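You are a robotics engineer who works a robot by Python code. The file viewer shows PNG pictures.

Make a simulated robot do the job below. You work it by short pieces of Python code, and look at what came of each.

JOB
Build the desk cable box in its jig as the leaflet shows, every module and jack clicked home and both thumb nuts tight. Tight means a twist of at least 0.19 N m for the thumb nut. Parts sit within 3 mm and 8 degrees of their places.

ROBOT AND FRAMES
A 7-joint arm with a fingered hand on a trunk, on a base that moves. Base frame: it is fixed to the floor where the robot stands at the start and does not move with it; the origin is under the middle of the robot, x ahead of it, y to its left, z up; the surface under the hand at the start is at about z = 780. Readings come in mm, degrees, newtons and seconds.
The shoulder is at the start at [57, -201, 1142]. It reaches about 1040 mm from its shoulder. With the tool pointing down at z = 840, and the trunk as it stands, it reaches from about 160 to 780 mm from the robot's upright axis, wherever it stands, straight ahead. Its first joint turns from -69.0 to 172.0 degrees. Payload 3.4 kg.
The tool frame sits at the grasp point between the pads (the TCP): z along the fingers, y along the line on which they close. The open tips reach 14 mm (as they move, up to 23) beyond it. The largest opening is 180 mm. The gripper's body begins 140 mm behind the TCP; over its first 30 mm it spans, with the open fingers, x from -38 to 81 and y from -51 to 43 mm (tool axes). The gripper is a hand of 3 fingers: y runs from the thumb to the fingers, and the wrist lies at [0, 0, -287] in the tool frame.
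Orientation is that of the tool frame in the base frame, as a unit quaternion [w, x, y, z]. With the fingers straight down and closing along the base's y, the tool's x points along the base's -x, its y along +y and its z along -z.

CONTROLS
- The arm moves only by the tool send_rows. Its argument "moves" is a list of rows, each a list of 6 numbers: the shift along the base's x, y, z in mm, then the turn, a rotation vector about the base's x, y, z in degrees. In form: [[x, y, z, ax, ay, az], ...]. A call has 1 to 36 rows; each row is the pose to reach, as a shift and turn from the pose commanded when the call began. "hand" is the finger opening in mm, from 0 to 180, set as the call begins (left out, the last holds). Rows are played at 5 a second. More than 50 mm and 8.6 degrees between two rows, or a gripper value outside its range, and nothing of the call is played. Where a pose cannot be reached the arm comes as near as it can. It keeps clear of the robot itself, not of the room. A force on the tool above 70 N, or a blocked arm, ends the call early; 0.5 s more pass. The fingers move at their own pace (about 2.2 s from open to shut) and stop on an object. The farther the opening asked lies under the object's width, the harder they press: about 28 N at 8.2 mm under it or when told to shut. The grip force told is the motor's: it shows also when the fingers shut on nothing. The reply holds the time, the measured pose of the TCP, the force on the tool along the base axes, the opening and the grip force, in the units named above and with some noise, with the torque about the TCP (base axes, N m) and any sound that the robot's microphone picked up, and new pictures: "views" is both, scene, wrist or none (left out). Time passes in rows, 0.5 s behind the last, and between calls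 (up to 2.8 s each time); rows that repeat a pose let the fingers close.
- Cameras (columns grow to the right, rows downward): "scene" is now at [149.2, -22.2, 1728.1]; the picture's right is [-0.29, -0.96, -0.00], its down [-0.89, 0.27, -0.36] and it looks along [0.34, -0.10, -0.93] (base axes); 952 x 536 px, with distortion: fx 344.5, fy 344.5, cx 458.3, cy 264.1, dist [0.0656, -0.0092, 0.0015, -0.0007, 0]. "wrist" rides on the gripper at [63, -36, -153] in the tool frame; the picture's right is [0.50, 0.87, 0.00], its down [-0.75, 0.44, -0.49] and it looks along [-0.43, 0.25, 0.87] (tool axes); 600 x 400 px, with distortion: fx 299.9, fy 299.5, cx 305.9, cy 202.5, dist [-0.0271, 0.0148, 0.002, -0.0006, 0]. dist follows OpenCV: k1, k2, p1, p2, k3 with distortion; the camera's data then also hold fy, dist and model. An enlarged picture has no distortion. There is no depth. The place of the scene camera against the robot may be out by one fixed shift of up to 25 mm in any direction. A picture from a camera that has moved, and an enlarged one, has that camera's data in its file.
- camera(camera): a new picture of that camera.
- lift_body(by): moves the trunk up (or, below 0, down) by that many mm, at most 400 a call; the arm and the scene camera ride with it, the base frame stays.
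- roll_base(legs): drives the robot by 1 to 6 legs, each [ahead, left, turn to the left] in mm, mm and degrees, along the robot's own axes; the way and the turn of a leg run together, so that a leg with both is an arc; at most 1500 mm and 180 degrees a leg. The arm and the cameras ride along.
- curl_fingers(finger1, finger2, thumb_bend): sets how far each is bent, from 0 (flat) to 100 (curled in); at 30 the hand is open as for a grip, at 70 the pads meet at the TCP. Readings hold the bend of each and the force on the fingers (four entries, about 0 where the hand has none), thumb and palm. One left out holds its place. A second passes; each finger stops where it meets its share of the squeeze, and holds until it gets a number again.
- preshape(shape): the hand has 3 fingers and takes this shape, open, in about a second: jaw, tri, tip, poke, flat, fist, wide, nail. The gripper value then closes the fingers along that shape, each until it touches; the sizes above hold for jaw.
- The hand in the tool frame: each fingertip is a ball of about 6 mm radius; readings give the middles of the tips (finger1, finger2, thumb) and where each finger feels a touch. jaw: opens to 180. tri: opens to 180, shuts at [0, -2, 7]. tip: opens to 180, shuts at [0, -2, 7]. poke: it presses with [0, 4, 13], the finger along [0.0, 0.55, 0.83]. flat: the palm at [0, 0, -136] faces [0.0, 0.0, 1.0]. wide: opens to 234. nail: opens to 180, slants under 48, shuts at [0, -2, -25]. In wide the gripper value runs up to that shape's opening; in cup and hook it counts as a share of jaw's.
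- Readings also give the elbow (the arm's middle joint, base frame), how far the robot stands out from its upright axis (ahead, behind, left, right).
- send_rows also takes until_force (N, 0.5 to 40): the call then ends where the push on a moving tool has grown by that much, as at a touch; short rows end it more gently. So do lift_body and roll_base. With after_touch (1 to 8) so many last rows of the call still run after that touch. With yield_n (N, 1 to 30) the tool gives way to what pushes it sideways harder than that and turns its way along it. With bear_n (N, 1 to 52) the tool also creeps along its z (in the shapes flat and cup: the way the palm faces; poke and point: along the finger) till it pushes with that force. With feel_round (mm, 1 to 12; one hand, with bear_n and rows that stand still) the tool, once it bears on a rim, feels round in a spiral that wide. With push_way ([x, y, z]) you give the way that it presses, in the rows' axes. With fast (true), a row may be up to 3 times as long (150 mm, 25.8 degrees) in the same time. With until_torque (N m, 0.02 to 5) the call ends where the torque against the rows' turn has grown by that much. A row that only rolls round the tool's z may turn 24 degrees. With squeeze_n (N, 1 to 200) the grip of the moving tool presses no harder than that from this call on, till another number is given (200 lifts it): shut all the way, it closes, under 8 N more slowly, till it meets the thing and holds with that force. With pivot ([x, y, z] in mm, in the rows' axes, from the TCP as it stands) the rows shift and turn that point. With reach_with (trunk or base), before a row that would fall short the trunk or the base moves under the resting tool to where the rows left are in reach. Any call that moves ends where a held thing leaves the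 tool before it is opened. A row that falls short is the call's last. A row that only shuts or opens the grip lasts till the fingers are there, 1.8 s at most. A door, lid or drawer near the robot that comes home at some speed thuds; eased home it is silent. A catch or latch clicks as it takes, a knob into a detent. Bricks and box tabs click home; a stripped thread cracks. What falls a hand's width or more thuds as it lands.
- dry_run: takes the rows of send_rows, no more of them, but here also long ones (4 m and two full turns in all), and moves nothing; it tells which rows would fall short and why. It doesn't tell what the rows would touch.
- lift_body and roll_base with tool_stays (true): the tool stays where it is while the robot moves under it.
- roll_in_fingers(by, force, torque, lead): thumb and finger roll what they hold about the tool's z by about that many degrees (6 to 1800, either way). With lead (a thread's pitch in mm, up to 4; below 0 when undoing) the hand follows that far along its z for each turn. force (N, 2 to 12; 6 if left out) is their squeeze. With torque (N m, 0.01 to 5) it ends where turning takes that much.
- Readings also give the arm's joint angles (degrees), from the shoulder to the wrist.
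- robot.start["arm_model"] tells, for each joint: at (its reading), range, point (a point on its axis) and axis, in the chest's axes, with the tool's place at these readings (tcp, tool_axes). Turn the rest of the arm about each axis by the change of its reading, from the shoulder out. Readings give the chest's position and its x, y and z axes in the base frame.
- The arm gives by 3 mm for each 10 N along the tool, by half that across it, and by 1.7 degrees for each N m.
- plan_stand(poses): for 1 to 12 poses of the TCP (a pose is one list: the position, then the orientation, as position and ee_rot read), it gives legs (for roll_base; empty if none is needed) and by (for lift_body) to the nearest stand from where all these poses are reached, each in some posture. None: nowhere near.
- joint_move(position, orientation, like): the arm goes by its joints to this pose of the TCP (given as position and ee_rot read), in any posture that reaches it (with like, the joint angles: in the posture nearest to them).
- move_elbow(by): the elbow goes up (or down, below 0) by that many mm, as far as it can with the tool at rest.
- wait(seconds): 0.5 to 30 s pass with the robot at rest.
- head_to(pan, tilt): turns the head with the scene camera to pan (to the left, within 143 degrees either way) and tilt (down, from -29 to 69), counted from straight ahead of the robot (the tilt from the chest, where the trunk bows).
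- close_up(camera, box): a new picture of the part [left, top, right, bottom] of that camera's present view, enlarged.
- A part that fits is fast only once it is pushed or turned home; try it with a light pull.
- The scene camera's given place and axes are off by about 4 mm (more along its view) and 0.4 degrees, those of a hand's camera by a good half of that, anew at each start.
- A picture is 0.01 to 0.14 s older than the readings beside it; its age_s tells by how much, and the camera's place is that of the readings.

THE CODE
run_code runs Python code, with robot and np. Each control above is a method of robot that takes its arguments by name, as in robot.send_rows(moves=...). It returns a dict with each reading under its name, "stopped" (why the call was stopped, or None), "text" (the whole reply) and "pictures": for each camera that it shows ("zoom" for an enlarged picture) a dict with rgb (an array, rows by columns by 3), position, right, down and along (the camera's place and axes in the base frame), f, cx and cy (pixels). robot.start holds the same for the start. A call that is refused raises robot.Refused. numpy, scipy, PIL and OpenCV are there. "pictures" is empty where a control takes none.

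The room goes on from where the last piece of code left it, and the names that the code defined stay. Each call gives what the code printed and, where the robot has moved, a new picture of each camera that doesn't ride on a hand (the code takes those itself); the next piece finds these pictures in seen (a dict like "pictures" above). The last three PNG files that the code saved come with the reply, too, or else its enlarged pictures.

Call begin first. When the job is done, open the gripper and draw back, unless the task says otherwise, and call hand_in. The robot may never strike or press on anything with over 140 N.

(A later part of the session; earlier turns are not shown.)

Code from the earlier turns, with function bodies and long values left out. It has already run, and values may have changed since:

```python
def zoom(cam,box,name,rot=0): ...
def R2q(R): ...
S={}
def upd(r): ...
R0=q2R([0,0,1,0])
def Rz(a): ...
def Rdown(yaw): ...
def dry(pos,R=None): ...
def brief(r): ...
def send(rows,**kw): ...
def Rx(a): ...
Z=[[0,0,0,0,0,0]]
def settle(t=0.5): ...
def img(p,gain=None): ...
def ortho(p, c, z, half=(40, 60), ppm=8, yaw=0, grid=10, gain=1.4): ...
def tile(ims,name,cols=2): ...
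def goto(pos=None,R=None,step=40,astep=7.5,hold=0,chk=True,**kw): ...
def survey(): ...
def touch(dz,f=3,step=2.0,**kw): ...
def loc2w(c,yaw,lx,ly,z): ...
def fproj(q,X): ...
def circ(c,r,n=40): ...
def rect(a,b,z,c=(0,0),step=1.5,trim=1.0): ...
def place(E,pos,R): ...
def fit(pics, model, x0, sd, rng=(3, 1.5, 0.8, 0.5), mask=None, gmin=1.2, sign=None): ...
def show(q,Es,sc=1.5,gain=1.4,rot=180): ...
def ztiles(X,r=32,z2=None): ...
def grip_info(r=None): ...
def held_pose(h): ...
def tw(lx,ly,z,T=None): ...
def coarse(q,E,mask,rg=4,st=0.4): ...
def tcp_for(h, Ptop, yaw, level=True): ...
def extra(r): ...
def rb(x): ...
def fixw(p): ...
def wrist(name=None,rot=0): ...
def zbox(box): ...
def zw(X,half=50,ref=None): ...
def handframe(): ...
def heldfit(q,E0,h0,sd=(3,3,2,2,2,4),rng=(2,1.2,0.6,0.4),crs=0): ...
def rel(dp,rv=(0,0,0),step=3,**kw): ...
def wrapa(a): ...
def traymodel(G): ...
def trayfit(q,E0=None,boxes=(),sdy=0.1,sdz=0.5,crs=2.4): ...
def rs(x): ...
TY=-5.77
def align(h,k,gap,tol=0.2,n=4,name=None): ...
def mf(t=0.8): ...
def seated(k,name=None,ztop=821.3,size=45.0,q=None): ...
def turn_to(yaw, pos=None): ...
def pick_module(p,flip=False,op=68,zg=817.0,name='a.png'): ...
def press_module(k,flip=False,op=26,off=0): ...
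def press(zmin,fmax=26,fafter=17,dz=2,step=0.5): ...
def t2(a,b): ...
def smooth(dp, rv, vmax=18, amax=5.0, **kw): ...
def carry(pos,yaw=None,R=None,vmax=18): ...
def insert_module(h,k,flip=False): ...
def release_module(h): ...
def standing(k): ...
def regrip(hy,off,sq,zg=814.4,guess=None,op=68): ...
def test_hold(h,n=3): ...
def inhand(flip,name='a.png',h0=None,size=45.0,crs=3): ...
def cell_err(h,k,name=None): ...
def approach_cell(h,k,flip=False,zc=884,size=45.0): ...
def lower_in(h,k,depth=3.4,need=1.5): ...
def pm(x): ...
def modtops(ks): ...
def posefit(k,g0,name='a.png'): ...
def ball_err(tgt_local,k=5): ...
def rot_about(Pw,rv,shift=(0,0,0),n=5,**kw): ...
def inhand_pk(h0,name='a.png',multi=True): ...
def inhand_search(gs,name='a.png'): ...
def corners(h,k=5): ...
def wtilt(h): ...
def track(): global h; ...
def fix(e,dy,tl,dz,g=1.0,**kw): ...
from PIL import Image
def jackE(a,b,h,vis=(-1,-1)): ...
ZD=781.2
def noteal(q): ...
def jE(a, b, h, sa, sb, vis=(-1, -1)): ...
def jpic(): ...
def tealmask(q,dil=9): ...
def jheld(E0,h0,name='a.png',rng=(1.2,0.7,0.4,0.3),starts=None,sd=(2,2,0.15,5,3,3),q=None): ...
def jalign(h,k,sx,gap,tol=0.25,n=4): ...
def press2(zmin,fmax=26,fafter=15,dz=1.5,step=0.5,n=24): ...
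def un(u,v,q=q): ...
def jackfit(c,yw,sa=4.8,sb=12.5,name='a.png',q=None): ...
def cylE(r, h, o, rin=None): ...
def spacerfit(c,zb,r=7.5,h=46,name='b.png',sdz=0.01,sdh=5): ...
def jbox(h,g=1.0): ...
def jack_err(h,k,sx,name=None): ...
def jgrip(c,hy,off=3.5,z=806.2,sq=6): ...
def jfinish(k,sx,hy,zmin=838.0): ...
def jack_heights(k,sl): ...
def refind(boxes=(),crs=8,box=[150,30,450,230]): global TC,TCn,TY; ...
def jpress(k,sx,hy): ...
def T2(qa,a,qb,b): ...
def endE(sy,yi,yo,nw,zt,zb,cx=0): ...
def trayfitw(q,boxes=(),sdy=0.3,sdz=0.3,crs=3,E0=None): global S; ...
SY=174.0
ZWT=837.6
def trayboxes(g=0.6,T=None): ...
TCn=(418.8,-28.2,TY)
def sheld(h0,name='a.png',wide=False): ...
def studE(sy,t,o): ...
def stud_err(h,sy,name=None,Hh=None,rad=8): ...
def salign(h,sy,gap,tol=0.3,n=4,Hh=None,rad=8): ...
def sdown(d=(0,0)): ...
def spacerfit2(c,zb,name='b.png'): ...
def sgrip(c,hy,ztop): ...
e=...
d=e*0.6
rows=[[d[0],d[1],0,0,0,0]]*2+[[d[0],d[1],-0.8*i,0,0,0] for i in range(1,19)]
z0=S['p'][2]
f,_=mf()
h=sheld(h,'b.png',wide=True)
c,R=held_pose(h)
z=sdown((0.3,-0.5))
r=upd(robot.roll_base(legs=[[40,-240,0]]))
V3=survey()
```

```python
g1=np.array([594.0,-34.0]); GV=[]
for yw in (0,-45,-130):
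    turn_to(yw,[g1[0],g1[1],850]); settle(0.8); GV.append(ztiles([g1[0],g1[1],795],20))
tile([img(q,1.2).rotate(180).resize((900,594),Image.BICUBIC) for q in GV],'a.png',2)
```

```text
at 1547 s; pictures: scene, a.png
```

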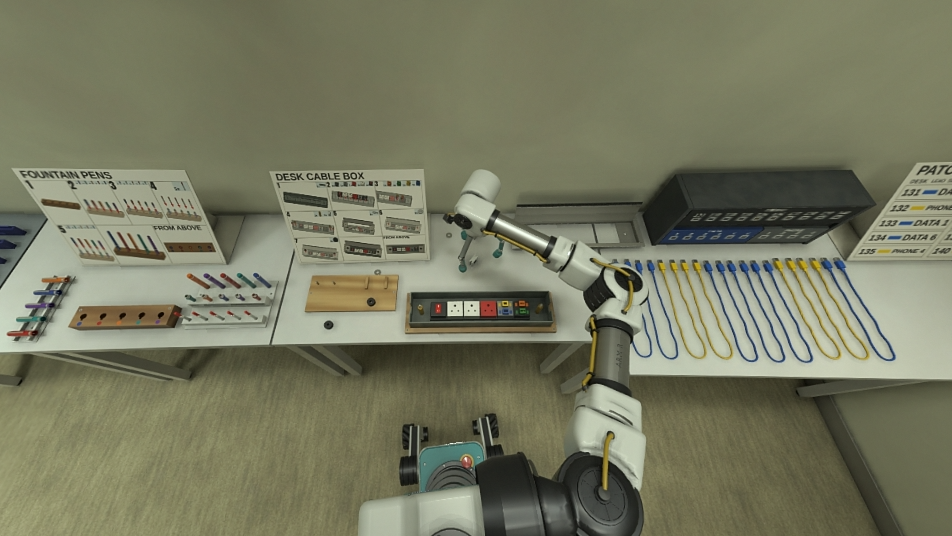

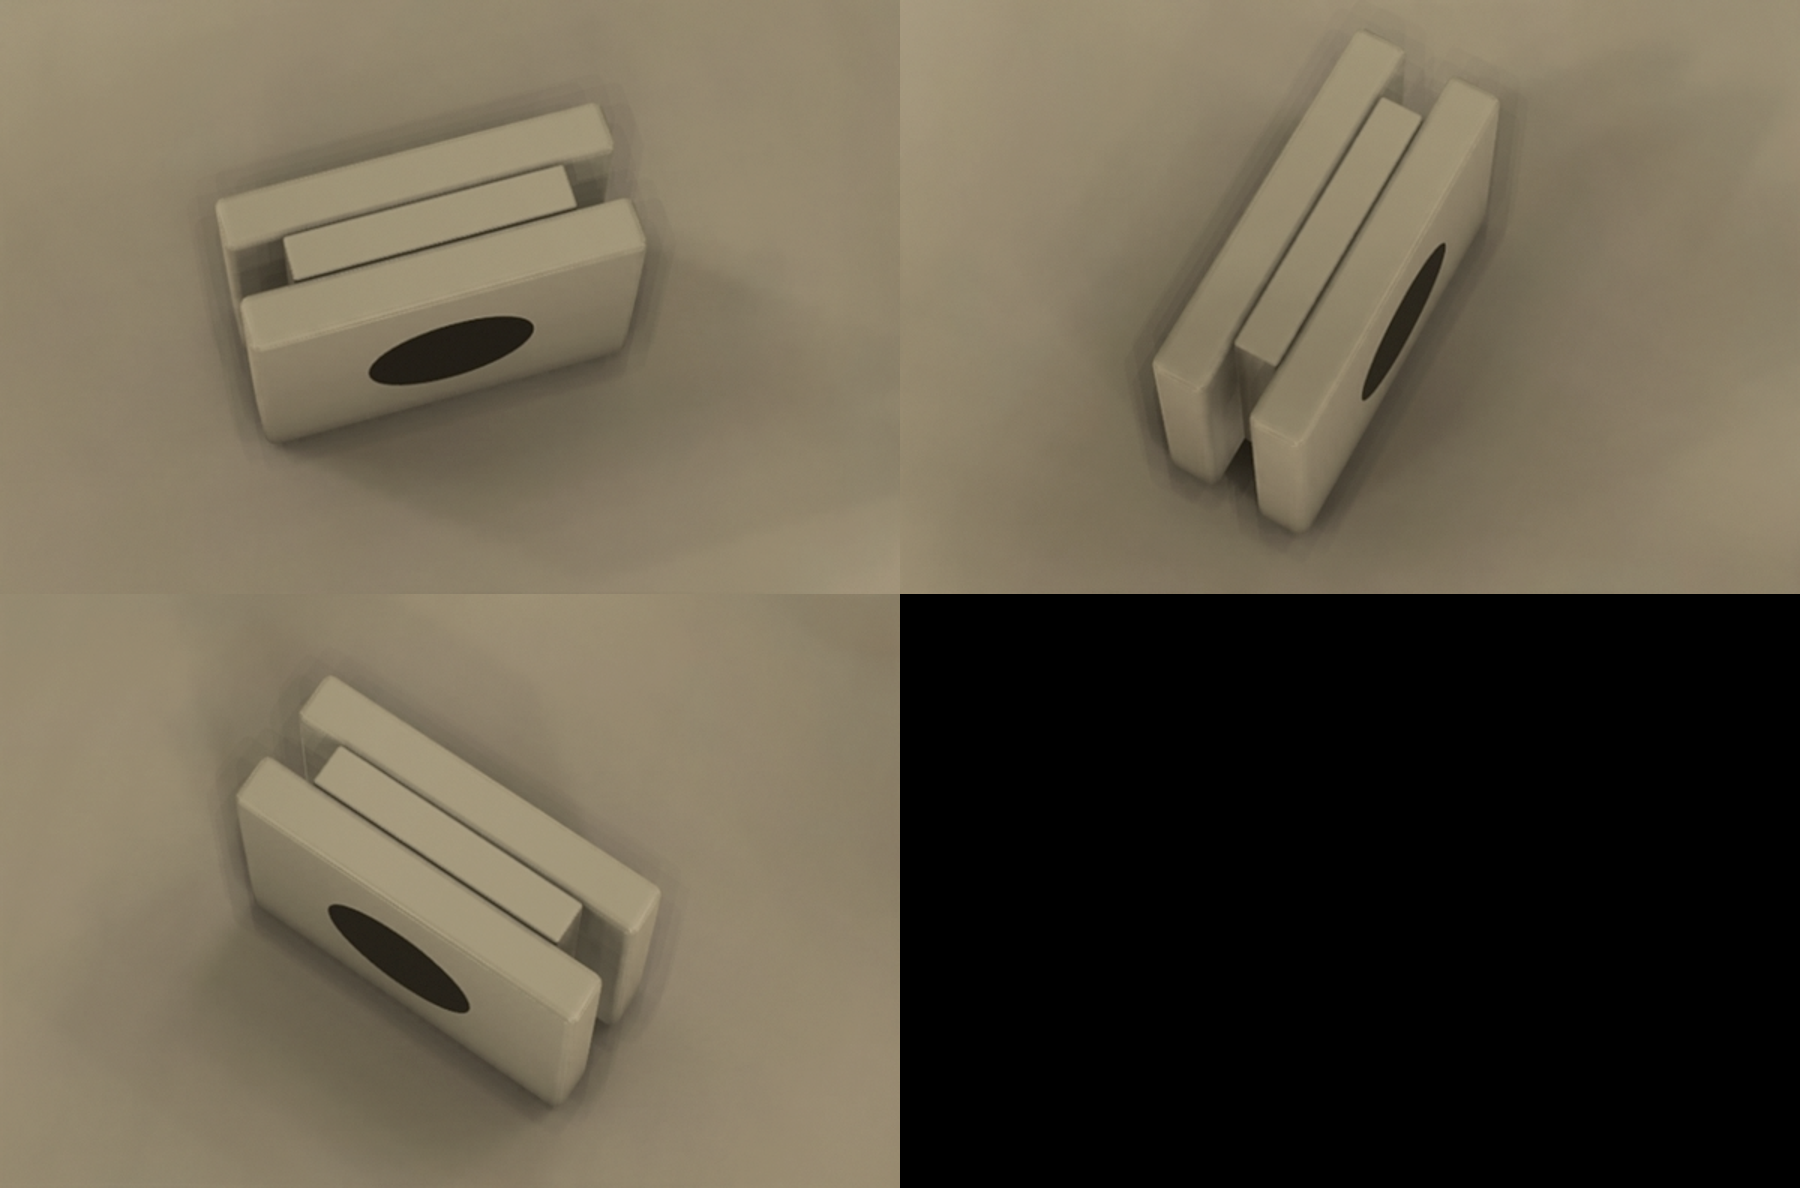

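```python
def lin(a,b,n,trim=0.08):
    a=np.array(a,float);b=np.array(b,float);t=np.linspace(trim,1-trim,n)[:,None]; d=(b-a)/np.linalg.norm(b-a)
    return np.concatenate([a+(b-a)*t,np.tile(d,(n,1))],1)
def gromE(L,W,g,H,Lc,tc,vis=None,disc=6.3):
    # origin: top middle; x along the length
    E=[]
    for s_ in(-1,1):
        for y in (g/2,W/2): E.append(lin([-L/2,s_*y,0],[L/2,s_*y,0],24,0.04))
        for sx in(-1,1): E.append(lin([sx*L/2,s_*g/2,0],[sx*L/2,s_*W/2,0],5,0.2))
        E.append(lin([s_*Lc/2,-tc/2,0],[s_*Lc/2,tc/2,0],6,0.15))
    if vis is not None:
        sx,sy=vis
        E.append(lin([-L/2,sy*W/2,-H],[L/2,sy*W/2,-H],24,0.04))
        for s_ in(-1,1): E.append(lin([sx*L/2,s_*g/2,-H],[sx*L/2,s_*W/2,-H],5,0.2))
        E+=[lin([-sx*L/2,sy*W/2,0],[-sx*L/2,sy*W/2,-H],14),lin([sx*L/2,-sy*W/2,0],[sx*L/2,-sy*W/2,-H],14),lin([sx*L/2,sy*g/2,0],[sx*L/2,sy*g/2,-H],14)]
        a=np.arange(30)*2*np.pi/30
        E.append(np.stack([disc*np.cos(a),np.full(30,sy*(W/2+0.05)),-H/2+disc*np.sin(a),-np.sin(a),0*a,np.cos(a)],1))
    return np.concatenate(E)
def visof(q,c,yw):
    v=Rz(-yw).apply(q['position']-[c[0],c[1],0]); return (np.sign(v[0]),np.sign(v[1]))
ims=[]
for q in GV:
    q=noteal(q); vis=visof(q,g1,-45)
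    m=lambda x: place(gromE(x[3],x[4],x[5],x[6],x[7],3.0,vis,x[8]),[x[0],x[1],ZD+x[6]],Rz(x[2]))
    x0=np.array([g1[0],g1[1],-45,31,11.5,4,26,23,7]); x0[:2]+=coarse(q,m(x0),lambda q,X:np.ones(len(X),bool),3,0.3)
    x,inf=fit(q,m,x0,[3,3,5,2,2,1,3,2,2],(1.2,0.8,0.5,0.3),gmin=0.6); print(x,inf); ims.append(show(q,[m(x)],1.5,1.2))
tile(ims,'a.png',2)
```

```text
[594.22 -31.92 -44.64  31.66  12.89   3.96  24.88  22.97   6.88] {'n': 216, 'inl': 215, 'med': 0.02}
[594.63 -32.65 -44.61  30.91  12.85   3.6   25.8   22.8    6.81] {'n': 177, 'inl': 176, 'med': 0.056}
[594.83 -33.17 -44.74  31.33  12.52   3.59  26.1   22.77   6.91] {'n': 197, 'inl': 190, 'med': 0.032}
at 1547 s; pictures: a.png
```

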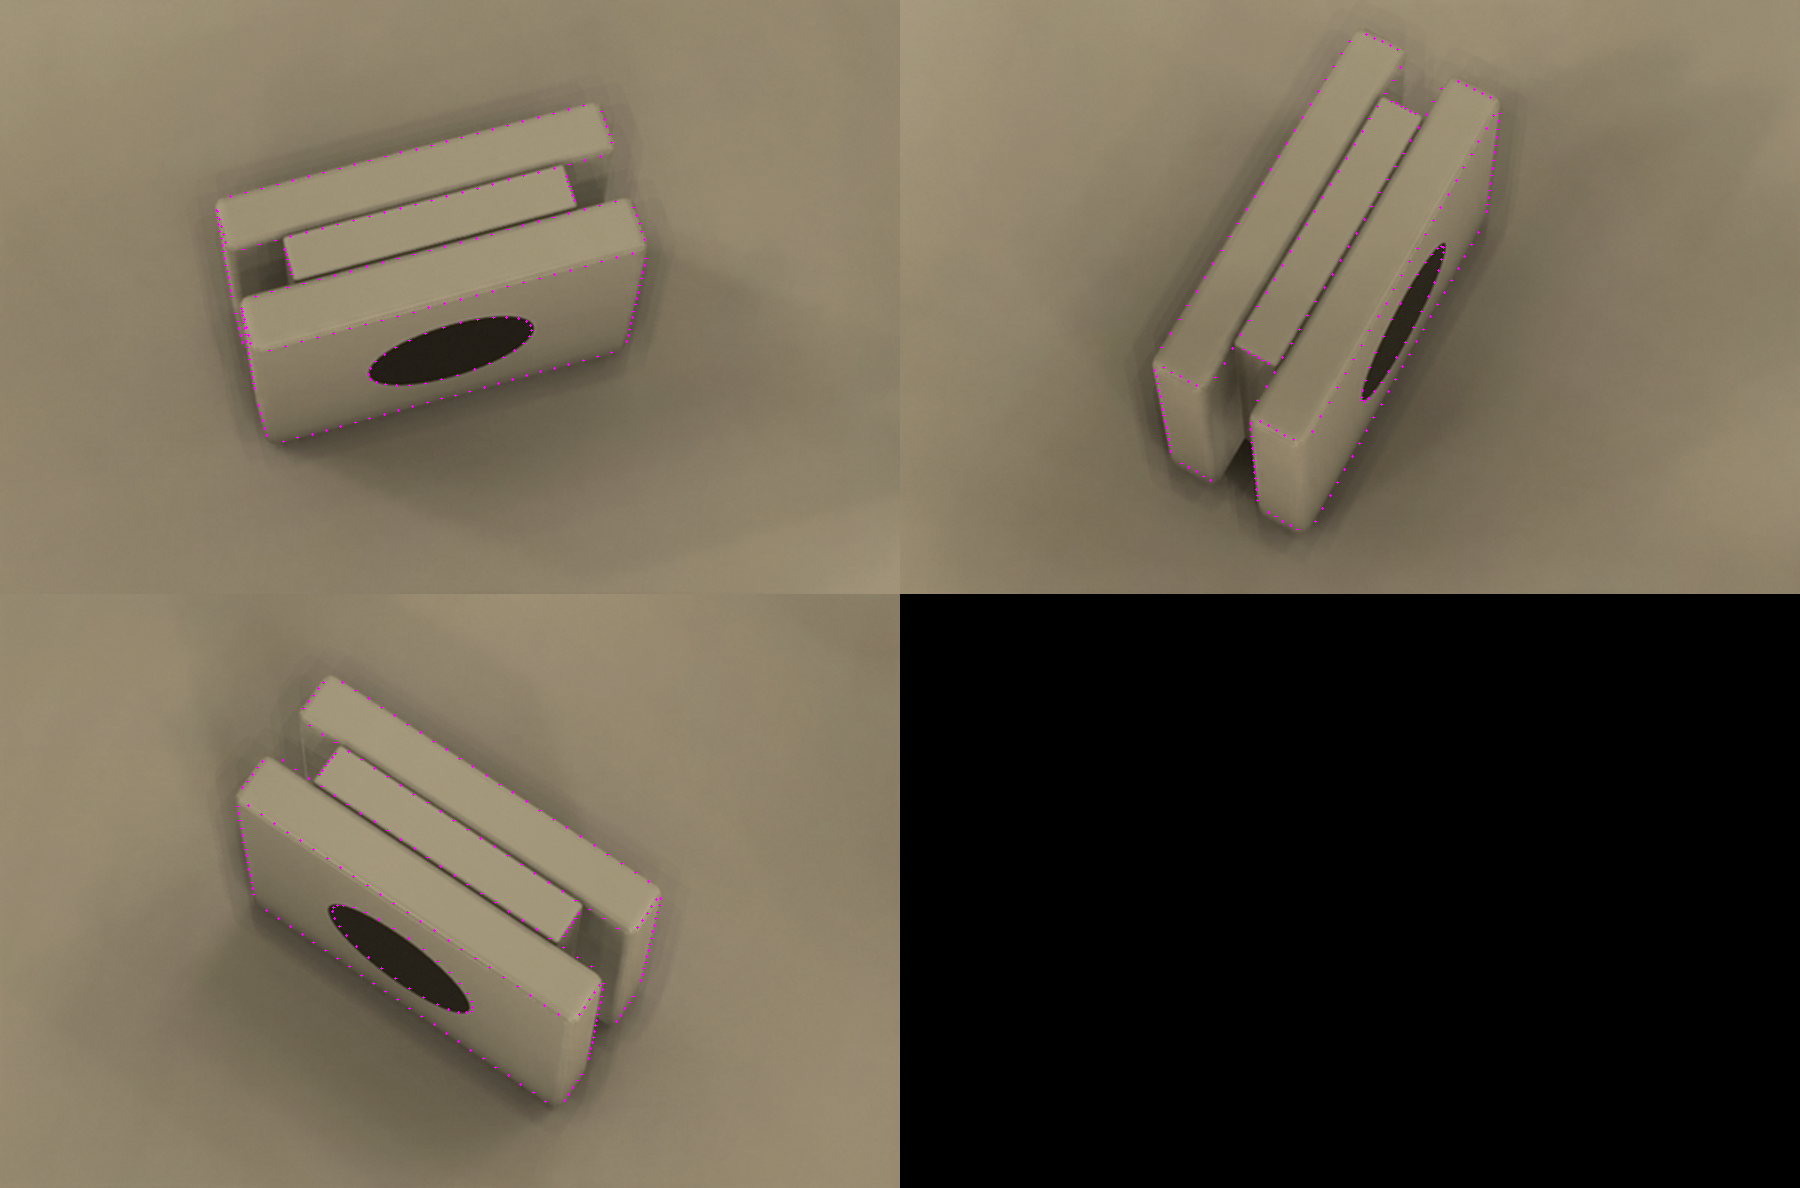

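```python
GL,GW,GH=31.3,12.5,25.8
def gE(vis): return gromE(GL,GW,3.9,GH,22.8,3.0,vis,6.88)
def gromfit(c,yw,name='a.png'):
    settle(0.6); q=tealmask(ztiles([c[0],c[1],795],20)); vis=visof(q,c,yw)
    m=lambda x: place(gE(vis),[x[0],x[1],ZD+GH],Rz(x[2]))
    x0=np.array([c[0],c[1],yw]); x0[:2]+=coarse(q,m(x0),lambda q,X:np.ones(len(X),bool),3,0.3)
    x,inf=fit(q,m,x0,[3,3,5],(1.0,0.6,0.4,0.3),gmin=0.6); print(x,inf)
    if name: show(q,[m(x)],2,1.2).save(name)
    return x
hy=-44.7; gc=np.array([594.6,-32.6])
P=loc2w(gc,hy,0,4.0,850); turn_to(hy,P); r=send(Z*6,hand=42)
goto([P[0],P[1],825],Rdown(hy),step=8,until_force=3); x=gromfit(gc,hy)
def ggrip(x,z=808.0,off=-4.0,sq=6):
    hy=x[2]; P=loc2w(x[:2],hy,0,-off,z)
    r=goto(P,Rdown(hy),step=4,until_force=2.5)
    if r['stopped']: raise RuntimeError('touch')
    for i in range(4):
        x=gromfit(x[:2],x[2],None); P=loc2w(x[:2],x[2],0,-off,z); e=P-S['bp']; print('e',e)
        if np.linalg.norm(e[:2])<0.5 and abs(e[2])<0.9: break
        rel(e*0.9,until_force=3)
    S['yaw']=hy
    r=send(Z*14,hand=0,squeeze_n=sq); extra(r); settle(0.5); print(grip_info()); return ZD+GH-S['p'][2]
hz=ggrip(x)
smooth([0,0,12],[0,0,0],6); print(grip_info())
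settle(0.6); GBOX=[240,120,370,207]; q=tealmask(zbox(GBOX)); img(q,1.2).rotate(180).resize((1200,800),Image.BICUBIC).save('b.png')
```

```text
[595.43 -32.68 -44.97] {'n': 181, 'inl': 177, 'med': 0.076}
[594.57 -32.47 -44.71] {'n': 175, 'inl': 175, 'med': 0.053}
e [-0.72  1.31  1.  ]
[594.04 -32.99 -44.72] {'n': 171, 'inl': 171, 'med': 0.051}
e [-0.04 -0.05  0.39]
w=15.3 g=5.6 ff=[3.3, 4.4, 0.0, 0.1] tips=[[6.7, 4.6, 4.6], [-5.5, 4.4, 6.5], [0.1, -16.7, 7.4]] touch=[[5.9, 0.8, 6.3], [-5.1, 0.7, 6.7], [-0.2, -13.0, 7.1]] F=[-0.24, 0.16, -0.2]
w=17.3 g=5.5 ff=[3.7, 4.4, 0.0, 0.0] tips=[[6.4, 3.4, 5.7], [-5.5, 4.4, 6.5], [-0.5, -17.4, 6.3]] touch=[[5.5, -0.1, 6.2], [-5.0, -0.9, 5.6], [0.0, -12.3, 6.2]] F=[0.1, 1.1, 0.4]
at 1565 s; pictures: scene, a.png, b.png
```

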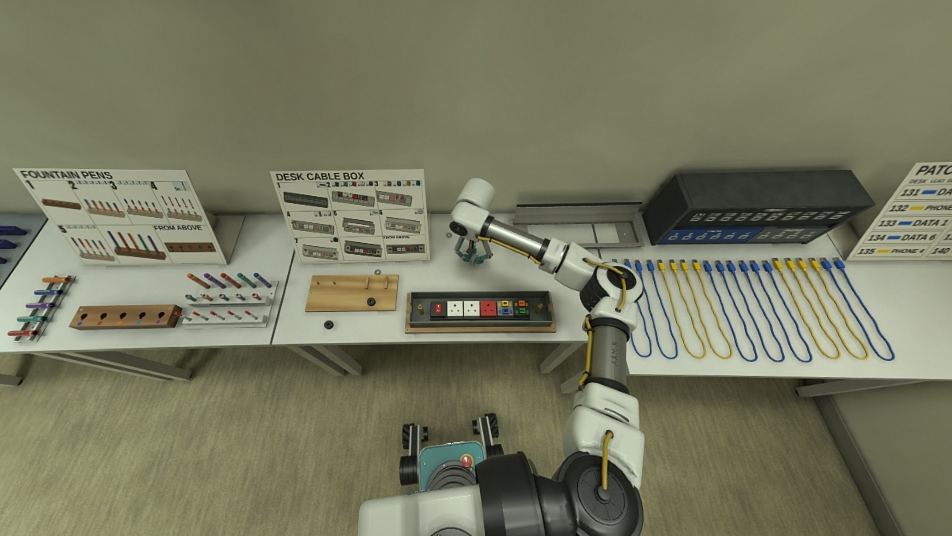

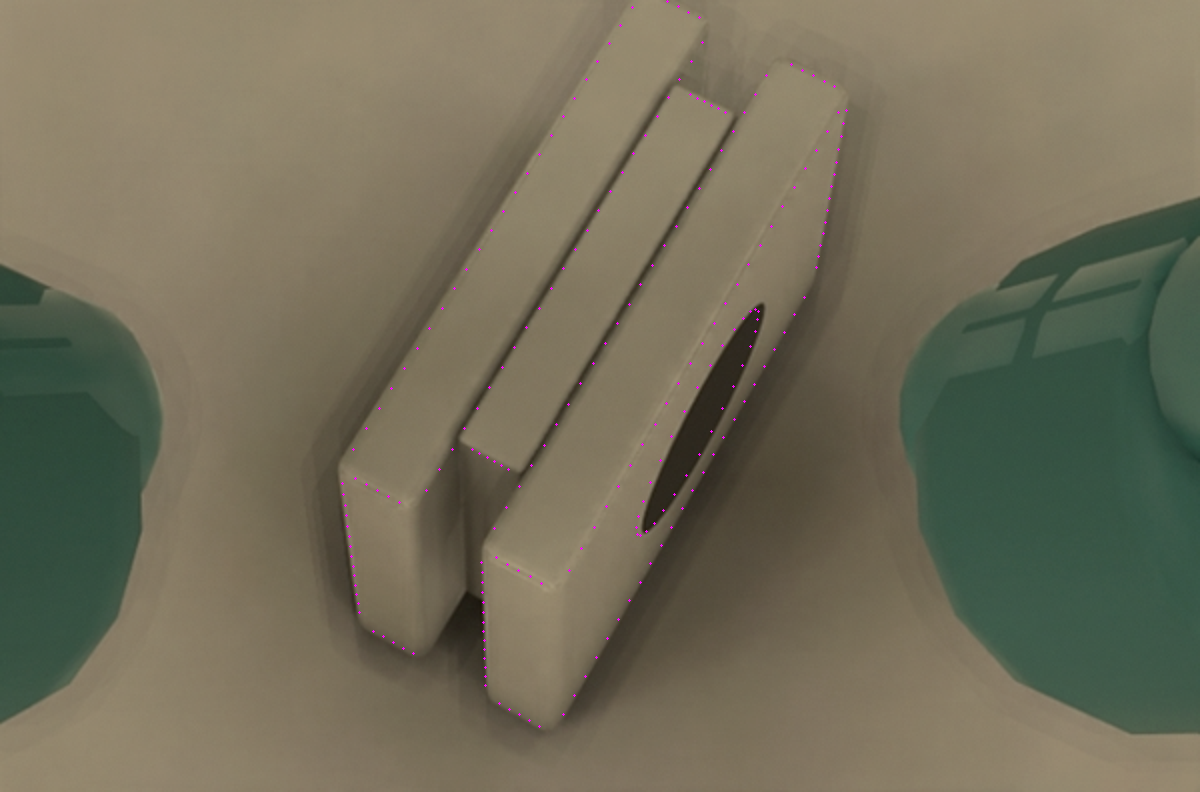

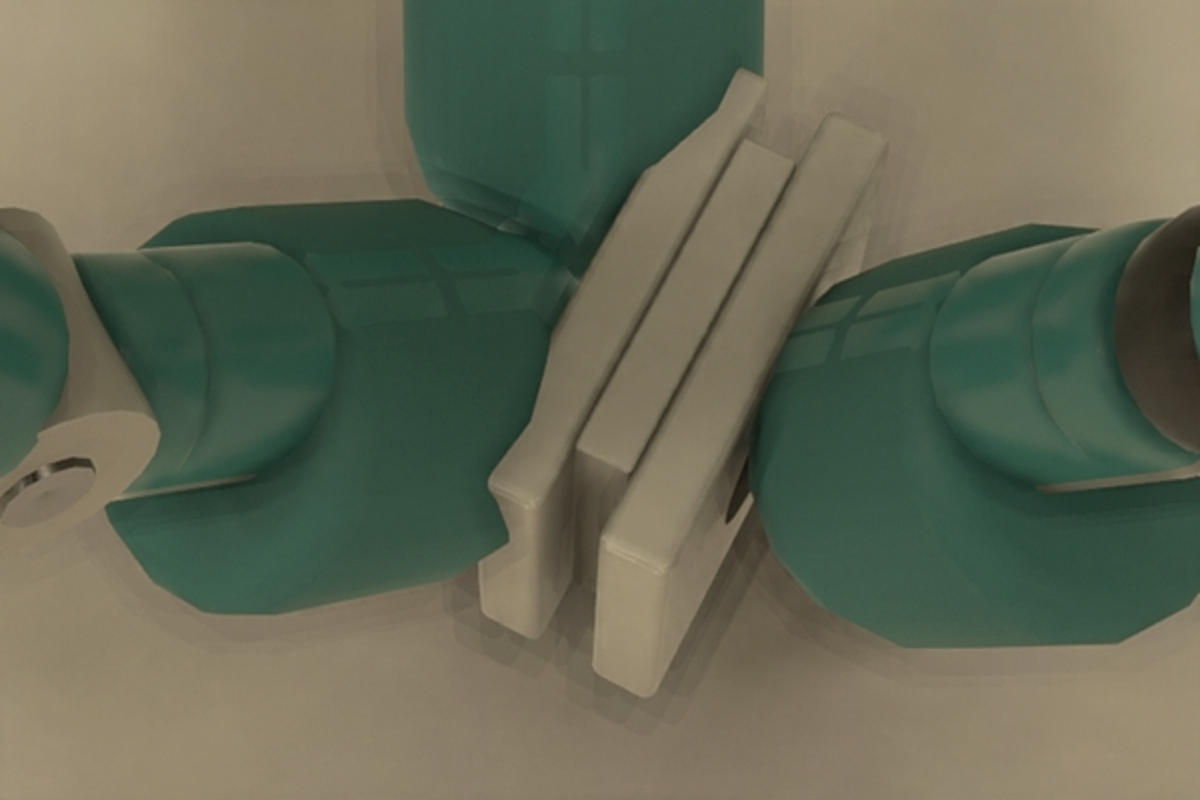

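```python
EG=gE((-1,-1))
def gheld(h0,name='a.png',wide=False):
    settle(0.6); q=tealmask(zbox(GBOX),7); best=None; h0=np.array(h0,float)
    H=lambda x: np.array([x[0],x[1],h0[2],x[2],x[3],x[4]]); m=lambda x: place(EG,*held_pose(H(x)))
    top=EG[np.abs(EG[:,2])<0.01]
    if wide:
        d=coarse(q,place(top,*held_pose(h0)),lambda q,X:np.ones(len(X),bool),3,0.3); h0[:2]+=handframe()[1].inv().apply([d[0],d[1],0])[:2]
    g=(-4,-2,0,2,4) if wide else (-1,0,1); g2=(-2,0,2) if wide else (0,)
    for s_ in [np.array([0,0,a,b,0]) for a in g for b in g2]:
        x,info=fit(q,m,h0[[0,1,3,4,5]]+s_,(2,2,5,5,4),(0.9,0.55,0.35),gmin=0.6)
        sc=info['inl']*(1-info['med']*2)
        if best is None or sc>best[2]: best=(x,info,sc)
    x,info,_=best; h=H(x); E=m(x); print('held',h,info)
    if name:
        uv=fproj(q,E[:,:3]).astype(int); H_,W_=q['_teal'].shape; ok=q['_teal'][uv[:,1].clip(0,H_-1),uv[:,0].clip(0,W_-1)]==0
        show(q,[E[ok]],2,1.2).save(name)
    return h
print(hz)
h=gheld([0,-6.5,hz+0.3,0,0,0],'a.png',True)
carry([S['p'][0],S['p'][1],895],vmax=12)
P,R=tcp_for(h,tw(0,-203.5,ZWT+GH+14,TCn),TY); carry([P[0],P[1],895],TY,R); smooth([0,0,P[2]-895],[0,0,0],8); print(grip_info())
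h=gheld(h,'b.png',True)
```

```text
-0.6000000000000227
held [-0.73 -6.6  -0.3   0.63  0.82  2.1 ] {'n': 135, 'inl': 130, 'med': 0.043}
  ! heard: thud
  ! stopped in row 9: the held thing left the tool; the commanded pose is now the measured one
Traceback (most recent call last):
  File "code172", line 21, in <module>
    P,R=tcp_for(h,tw(0,-203.5,ZWT+GH+14,TCn),TY); carry([P[0],P[1],895],TY,R); smooth([0,0,P[2]-895],[0,0,0],8); print(grip_info())
                                                  ~~~~~^^^^^^^^^^^^^^^^^^^^^^
  File "code69", line 21, in carry
    if r['stopped']: raise RuntimeError(r['stopped'])
                     ^^^^^^^^^^^^^^^^^^^^^^^^^^^^^^^^
RuntimeError: stopped in row 9: the held thing left the tool; the commanded pose is now the measured one
at 1570 s; pictures: scene, a.png
```

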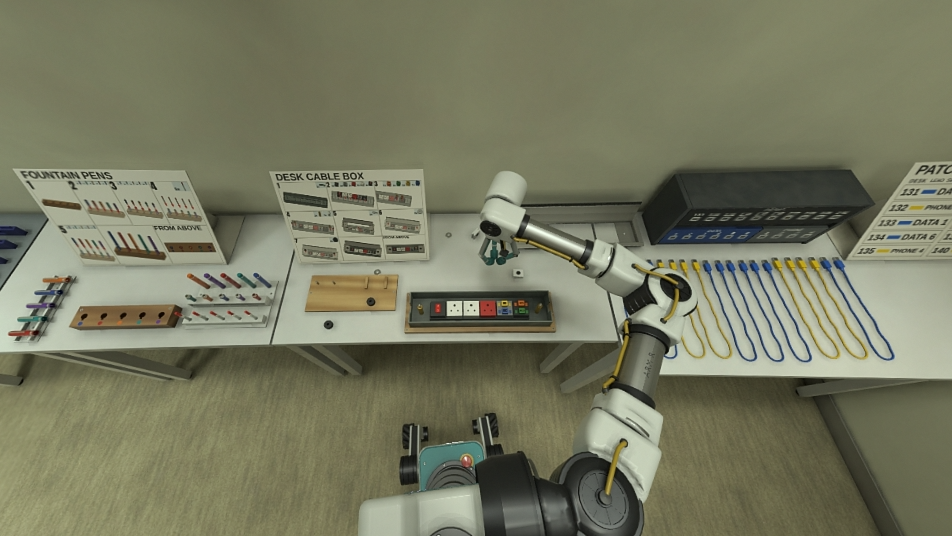

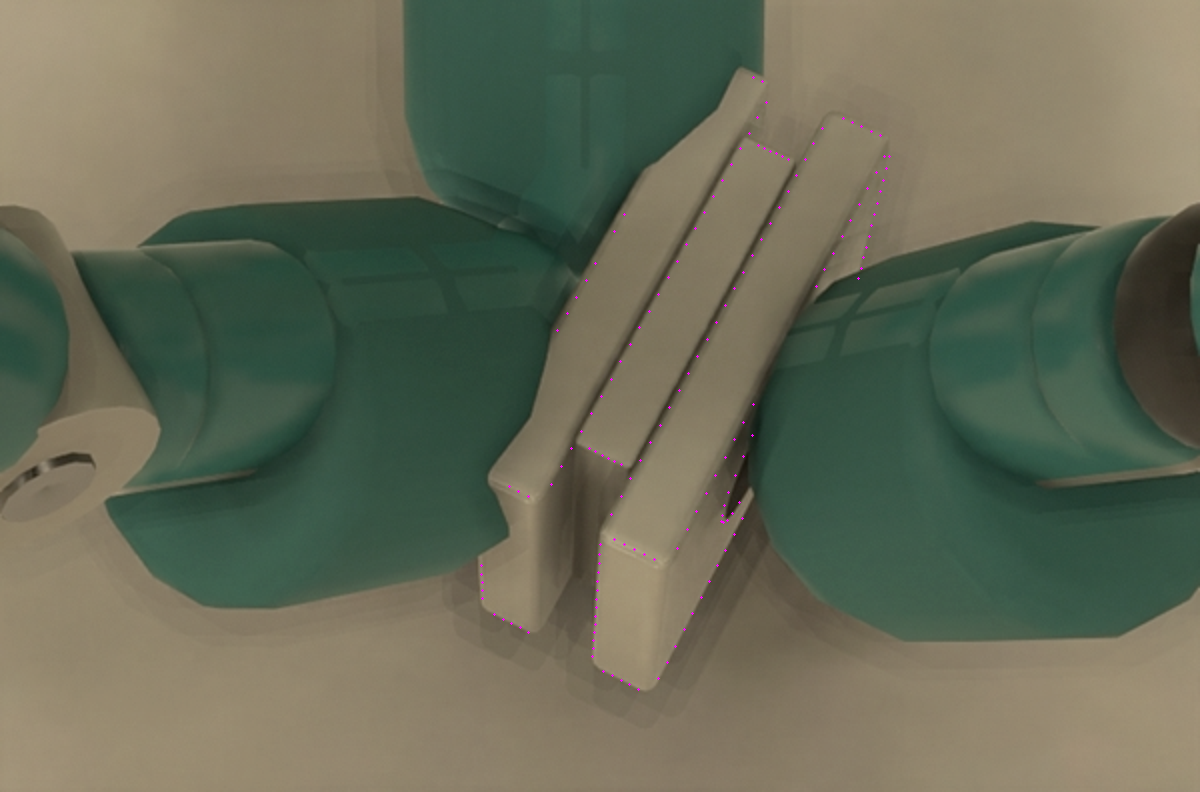

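```python
settle(); print(brief(S['r']))
r=send(Z*5,hand=110,squeeze_n=200)
z=zoom('scene',[470,235,570,292],'b.png')
turn_to(0,[550,-150,900]); V4=survey(); img(V4[0],1.3).rotate(180).save('w.png')
ortho(V4,(560,-150),793.7,(90,100),5,0,20).save('a.png')
```

```text
t=1570.3 pos=[544.  -85.1 894.9] F=[-0.3, 1.2, 1.0] T=[0.0, 0.02, 0.01] w=0.0 g=5.8 stop=None
at 1574 s; pictures: scene, b.png, w.png, a.png
```

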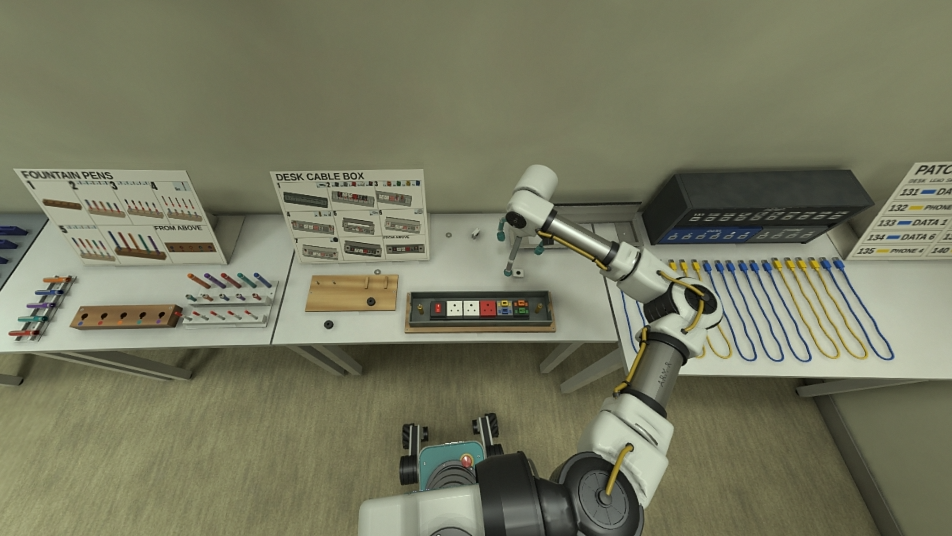

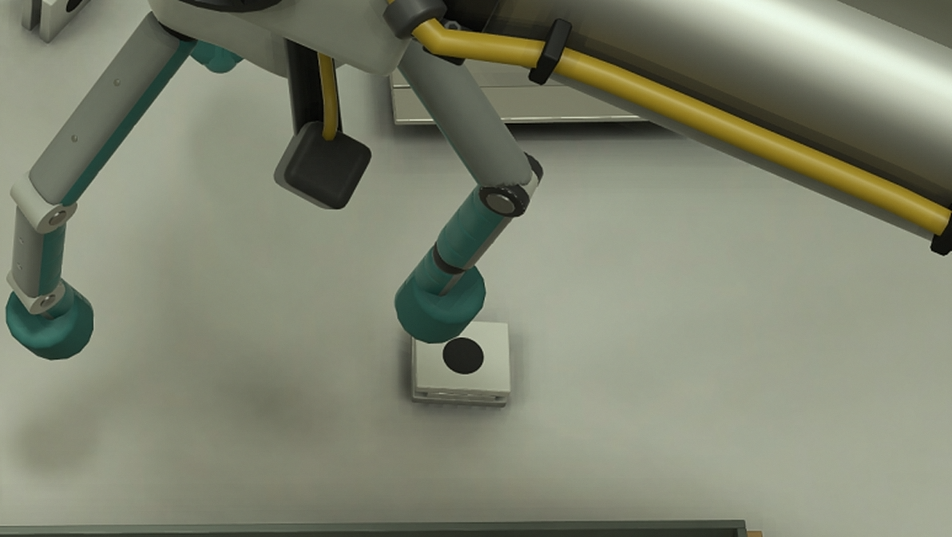

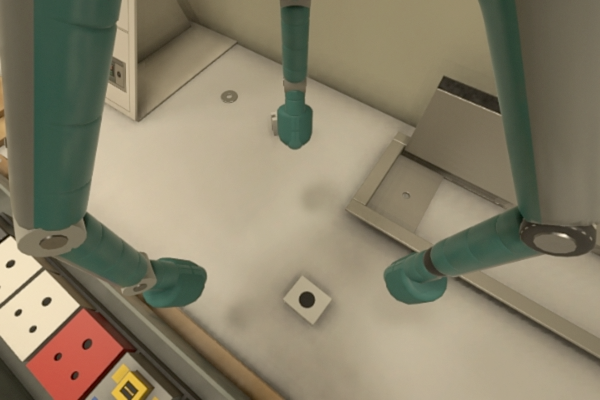

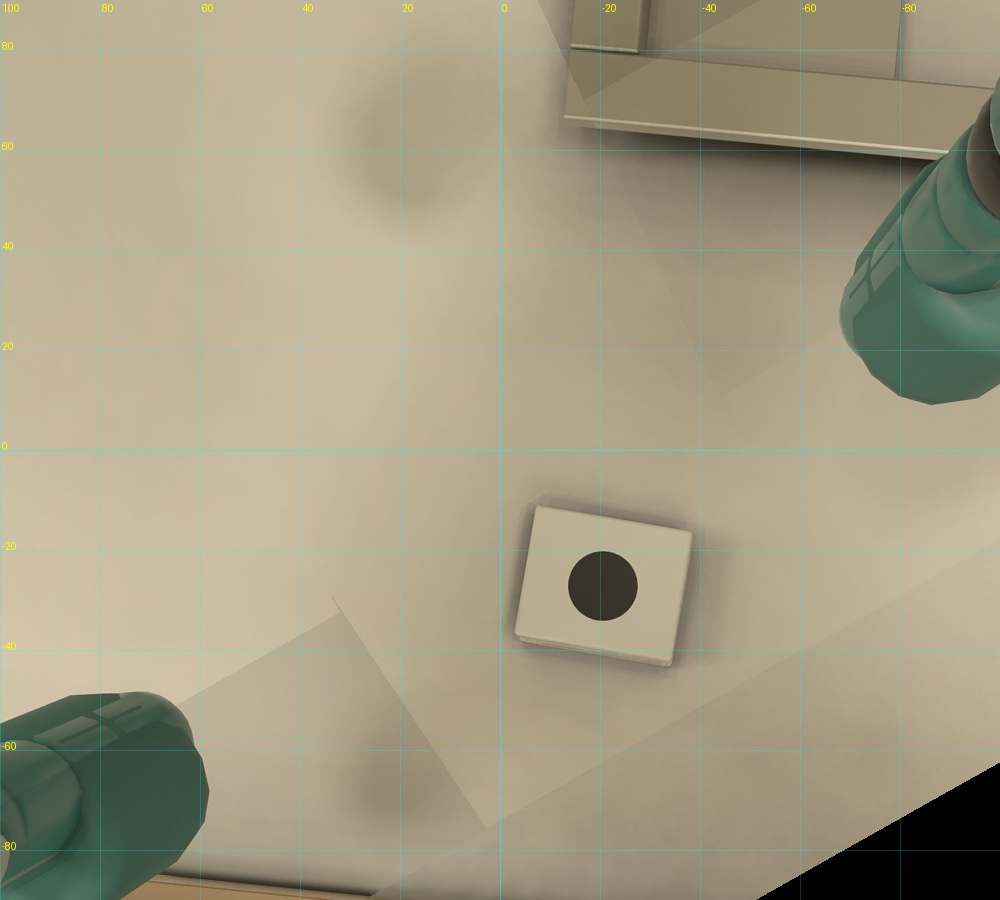

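```python
def Rlean(yaw,al):
    # tool down at this yaw, then leaning by al toward the fingers' side (hand +y)
    return Rz(yaw)*Rx(-al)*R0
print(Rlean(0,50).apply([0,0,-1]),Rlean(0,50).apply([0,-1,0]))
print(robot.start['arm_model'])
for yw in (TY,TY-180):
    Rv=Rdown(yw)
    # rows: turn to yaw, then lean
    for P_ in ([548,-60,800],[535,-170,800]):
        d=np.array(P_)-S['p']; rows=[]
        for i in range(1,13): rows.append(list(np.r_[d*i/12,0,0,yw*i/12]))
        for a in (10,20,30,40,50,56): rows.append(list(np.r_[d,(Rlean(yw,a)*S['R'].inv()).as_rotvec(degrees=True)]))
        print(yw,P_,robot.dry_run(moves=[list(map(float,x)) for x in rows])['text'][:400])
```

```text
[0.   0.77 0.64] [ 0.   -0.64  0.77]
{'at': [110.93, 5.32, -66.57, 85.05, 102.73, -115.22, -4.6], 'range': [[-66.0, 170.0], [-23.0, 147.0], [-147.0, 147.0], [2.0, 144.0], [-164.0, 164.0], [-115.0, 115.0], [-172.0, 172.0]], 'point': [[15.3, -124.1, 0.4], [15.2, -199.0, 0.5], [122.4, -209.6, 42.0], [370.5, -205.2, 151.8], [402.2, -108.0, 211.0], [471.7, 104.8, 323.4], [478.9, 104.6, 268.8]], 'axis': [[-0.0002, -1.0, 0.0017], [0.3611, -0.0017, -0.9325], [0.9285, -0.0923, 0.3597], [-0.3658, -0.3944, 0.843], [0.0163, 0.9029, 0.4295], [0.9883, -0.0797, 0.1301], [0.1303, -0.0026, -0.9915]], 'slides': [False, False, False, False, False, False, False], 'tcp': [509.2, 104.0, 38.6], 'tool_axes': [[-0.9915, -0.0005, -0.1303], [-0.0002, 1.0, -0.0026], [0.1303, -0.0026, -0.9915]]}
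-5.77 [548, -60, 800] every row is in reach
fingertips at the last pose, as now bent (base frame): [[498.0, -43.0, 770.0], [603.0, -54.0, 770.0], [545.0, -99.0, 846.0]]
-5.77 [535, -170, 800] every row is in reach
fingertips at the last pose, as now bent (base frame): [[485.0, -153.0, 770.0], [590.0, -164.0, 770.0], [532.0, -209.0, 846.0]]
-185.77 [548, -60, 800] would fall short: row 13, 14, 15, 16, 17, 18 (row 13: joint 7 at its end (1 is at the shoulder); short by 0.0 mm and 32.0 degrees; another posture of the arm reaches the last pose; with reach_with the robot looks for a place from which the rows are in reach)
fingertips at the last pose, as now bent (base frame): [[601.0, -76.0, 770.0], [495.0, -65.0, 770.0], [553.0, -20.0, 846.0]]
-185.77 [535, -170, 800] would fall short: row 13, 14, 15, 16, 17, 18 (row 13: joint 7 at its end (1 is at the shoulder); short by 2.0 mm and 43.0 degrees; another posture of the arm reaches the last pose; with reach_with the robot looks for a place from which the rows are in reach)
fingertips at the last pose, as now bent (base frame): [[588.0, -186.0, 770.0], [482.0, -175.0, 770.0], [540.0, -130.0, 846.0]]
at 1574 s; pictures: scene
```

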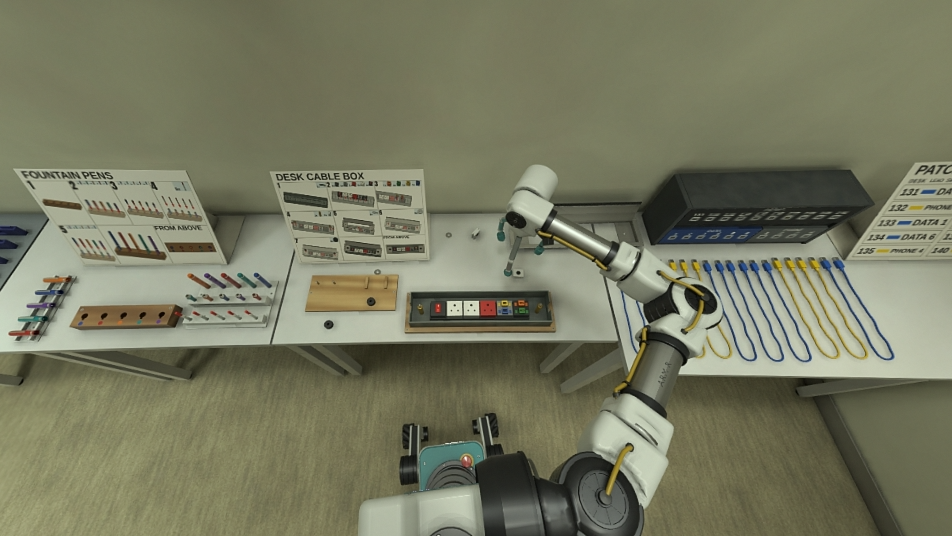

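```python
def flatE():
    return np.concatenate([rect(GL-0.3,GH-0.3,0,step=1.0,trim=1.5),circ((0,0,0.05),6.88,40)])
def flatfit(c,yw,name='a.png'):
    settle(0.6); q=tealmask(ztiles([c[0],c[1],790],23))
    m=lambda x: place(flatE(),[x[0],x[1],ZD+GW],Rz(x[2]))
    x0=np.array([c[0],c[1],yw]); x0[:2]+=coarse(q,m(x0),lambda q,X:np.ones(len(X),bool),4,0.4)
    x,inf=fit(q,m,x0,[3,3,5],(1.5,0.8,0.4,0.3),gmin=0.6); print(x,inf)
    if name: show(q,[m(x)],2,1.2).save(name)
    return x
hy=80.5; P=loc2w((533,-170.6),hy,0,-7,900); r=send(Z*2,hand=50); turn_to(hy,P)
goto([P[0],P[1],815],Rdown(hy),step=15,until_force=3); x=flatfit((533,-170.6),hy)
P=loc2w(x[:2],x[2],0,-7,796.0); r=goto(P,Rdown(x[2]),step=3,until_force=2.5); print(brief(r))
for i in range(3):
    x=flatfit(x[:2],x[2],None); P=loc2w(x[:2],x[2],0,-7,795.8); e=P-S['bp']; print('e',e)
    if np.linalg.norm(e[:2])<0.7 and abs(e[2])<0.7: break
    rel(e*0.9,until_force=3)
print(grip_info()); wrist('w.png',180);
```

```text
[ 533.45 -169.95   80.24] {'n': 111, 'inl': 109, 'med': 0.034}
t=1585.0 pos=[ 540.5 -171.4  795.4] F=[-0.6, 0.6, -0.1] T=[-0.01, 0.02, 0.0] w=49.5 g=0.1 stop=None
[ 533.64 -170.33   80.13] {'n': 94, 'inl': 90, 'med': 0.042}
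e [ 0.1  -0.37  0.26]
w=49.5 g=0.2 ff=[0.0, 0.1, 0.1, 0.0] tips=[[27.0, 16.4, 6.8], [-26.8, 15.0, 6.8], [-0.8, -30.7, 7.3]] touch=None F=[-0.04, -0.14, 0.1]
at 1586 s; pictures: scene, a.png, w.png
```

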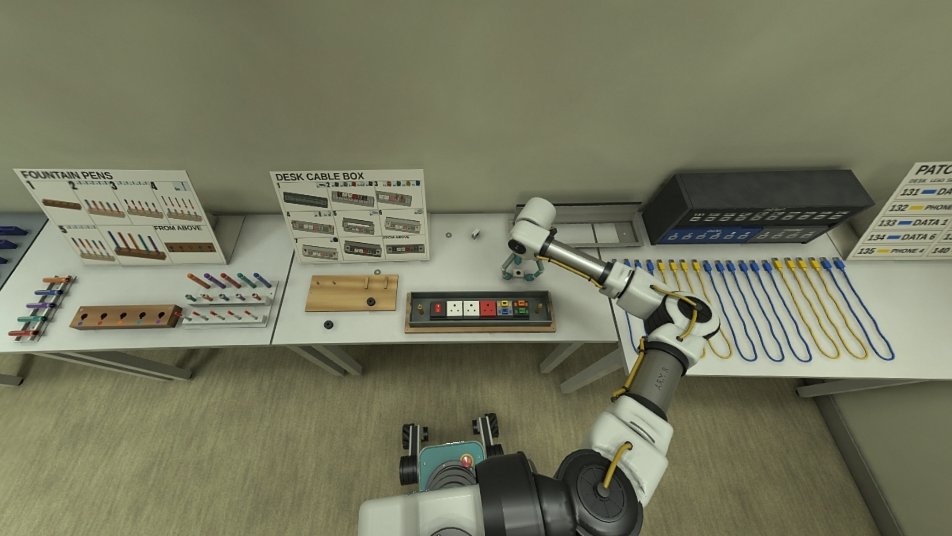

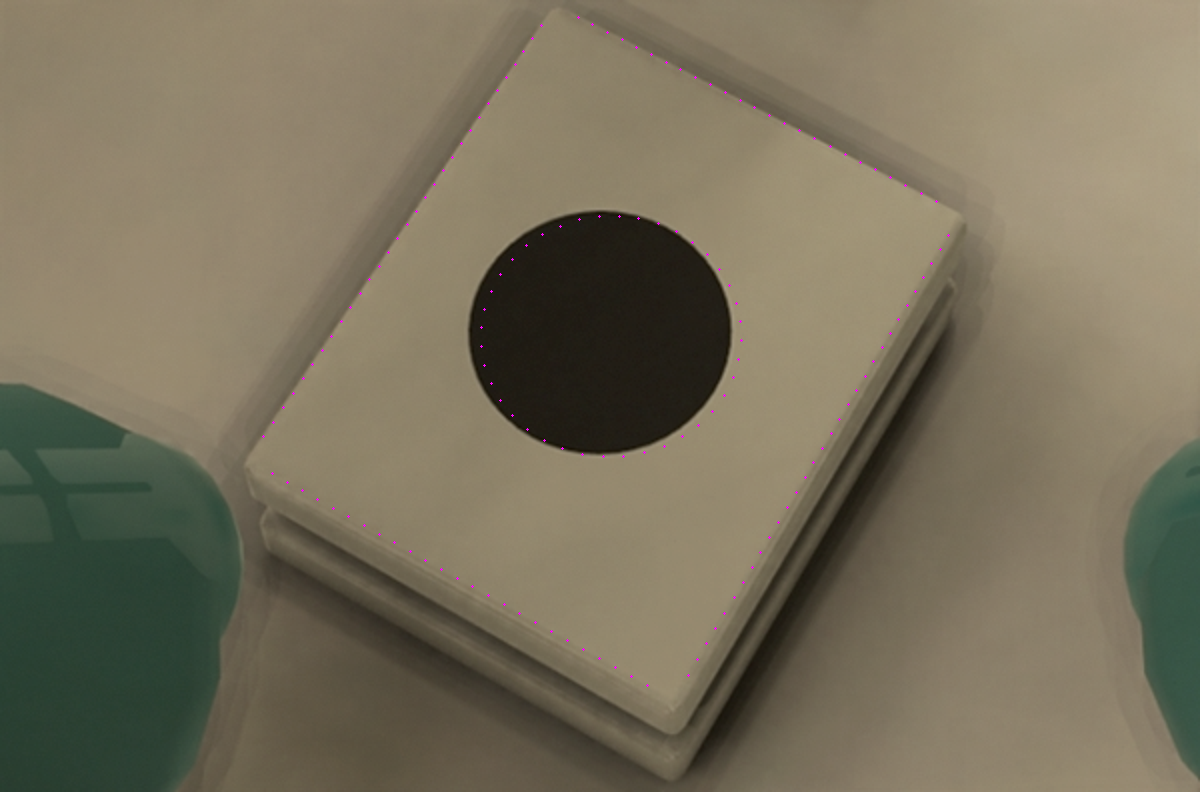

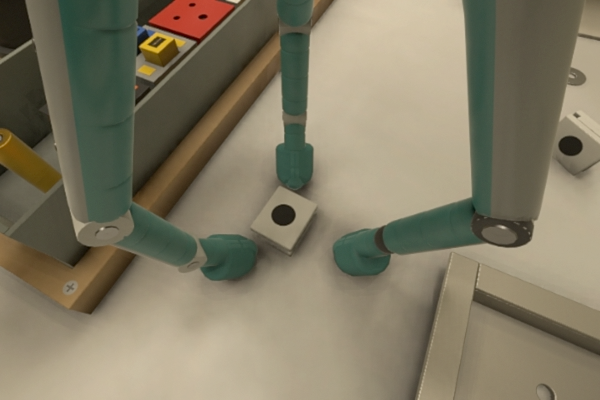

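```python
S['yaw']=80.2
r=send(Z*14,hand=0,squeeze_n=6); extra(r); settle(0.5); print(grip_info())
smooth([0,0,3.5],[0,0,0],2); print(grip_info())
carry([548,-177,S['p'][2]],0.0,vmax=8); print(grip_info())
r=touch(-6,f=2,step=0.7); print(brief(r))
r=send(Z*6,hand=52,squeeze_n=200); extra(r)
rel([0,0,30],step=6); r=send(Z*4,hand=100); settle(0.7)
qa=ztiles([548,-170,788],23); goto([548,-215,830],Rdown(0)); settle(0.7); qb=ztiles([548,-170,788],23)
turn_to(-100,[548,-150,830]); settle(0.7); qc=ztiles([548,-170,788],23)
tile([img(q,1.3).rotate(180).resize((900,594),Image.BICUBIC) for q in (qa,qb,qc)],'a.png',2)
```

```text
w=18.6 g=5.9 ff=[5.3, 5.2, 0.0, 0.0] tips=[[21.2, 11.2, 7.0], [-19.6, 12.4, 6.8], [0.0, -3.4, 5.6]] touch=[[16.5, 10.9, 5.6], [-15.5, 11.9, 6.0], [-0.3, 1.9, 5.0]] F=[-0.29, -0.05, -0.03]
w=18.8 g=5.7 ff=[5.2, 5.3, 0.0, 0.0] tips=[[19.6, 11.5, 7.1], [-19.9, 11.3, 7.4], [0.0, -3.4, 5.6]] touch=[[16.3, 11.5, 5.8], [-15.2, 11.3, 5.5], [-0.1, 0.5, 5.1]] F=[-0.1, 0.0, 0.1]
w=17.5 g=6.7 ff=[5.7, 5.7, 0.0, 0.1] tips=[[19.6, 11.5, 7.1], [-19.9, 11.3, 7.4], [0.0, -3.4, 5.6]] touch=[[15.3, 10.6, 6.6], [-16.3, 11.8, 5.5], [-0.8, 1.1, 5.2]] F=[0.0, 0.2, -0.1]
t=1598.8 pos=[ 547.6 -177.1  795.1] F=[-0.5, 0.2, 2.0] T=[-0.01, -0.03, 0.0] w=17.5 g=6.1 stop=None
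at 1611 s; pictures: scene, a.png
```

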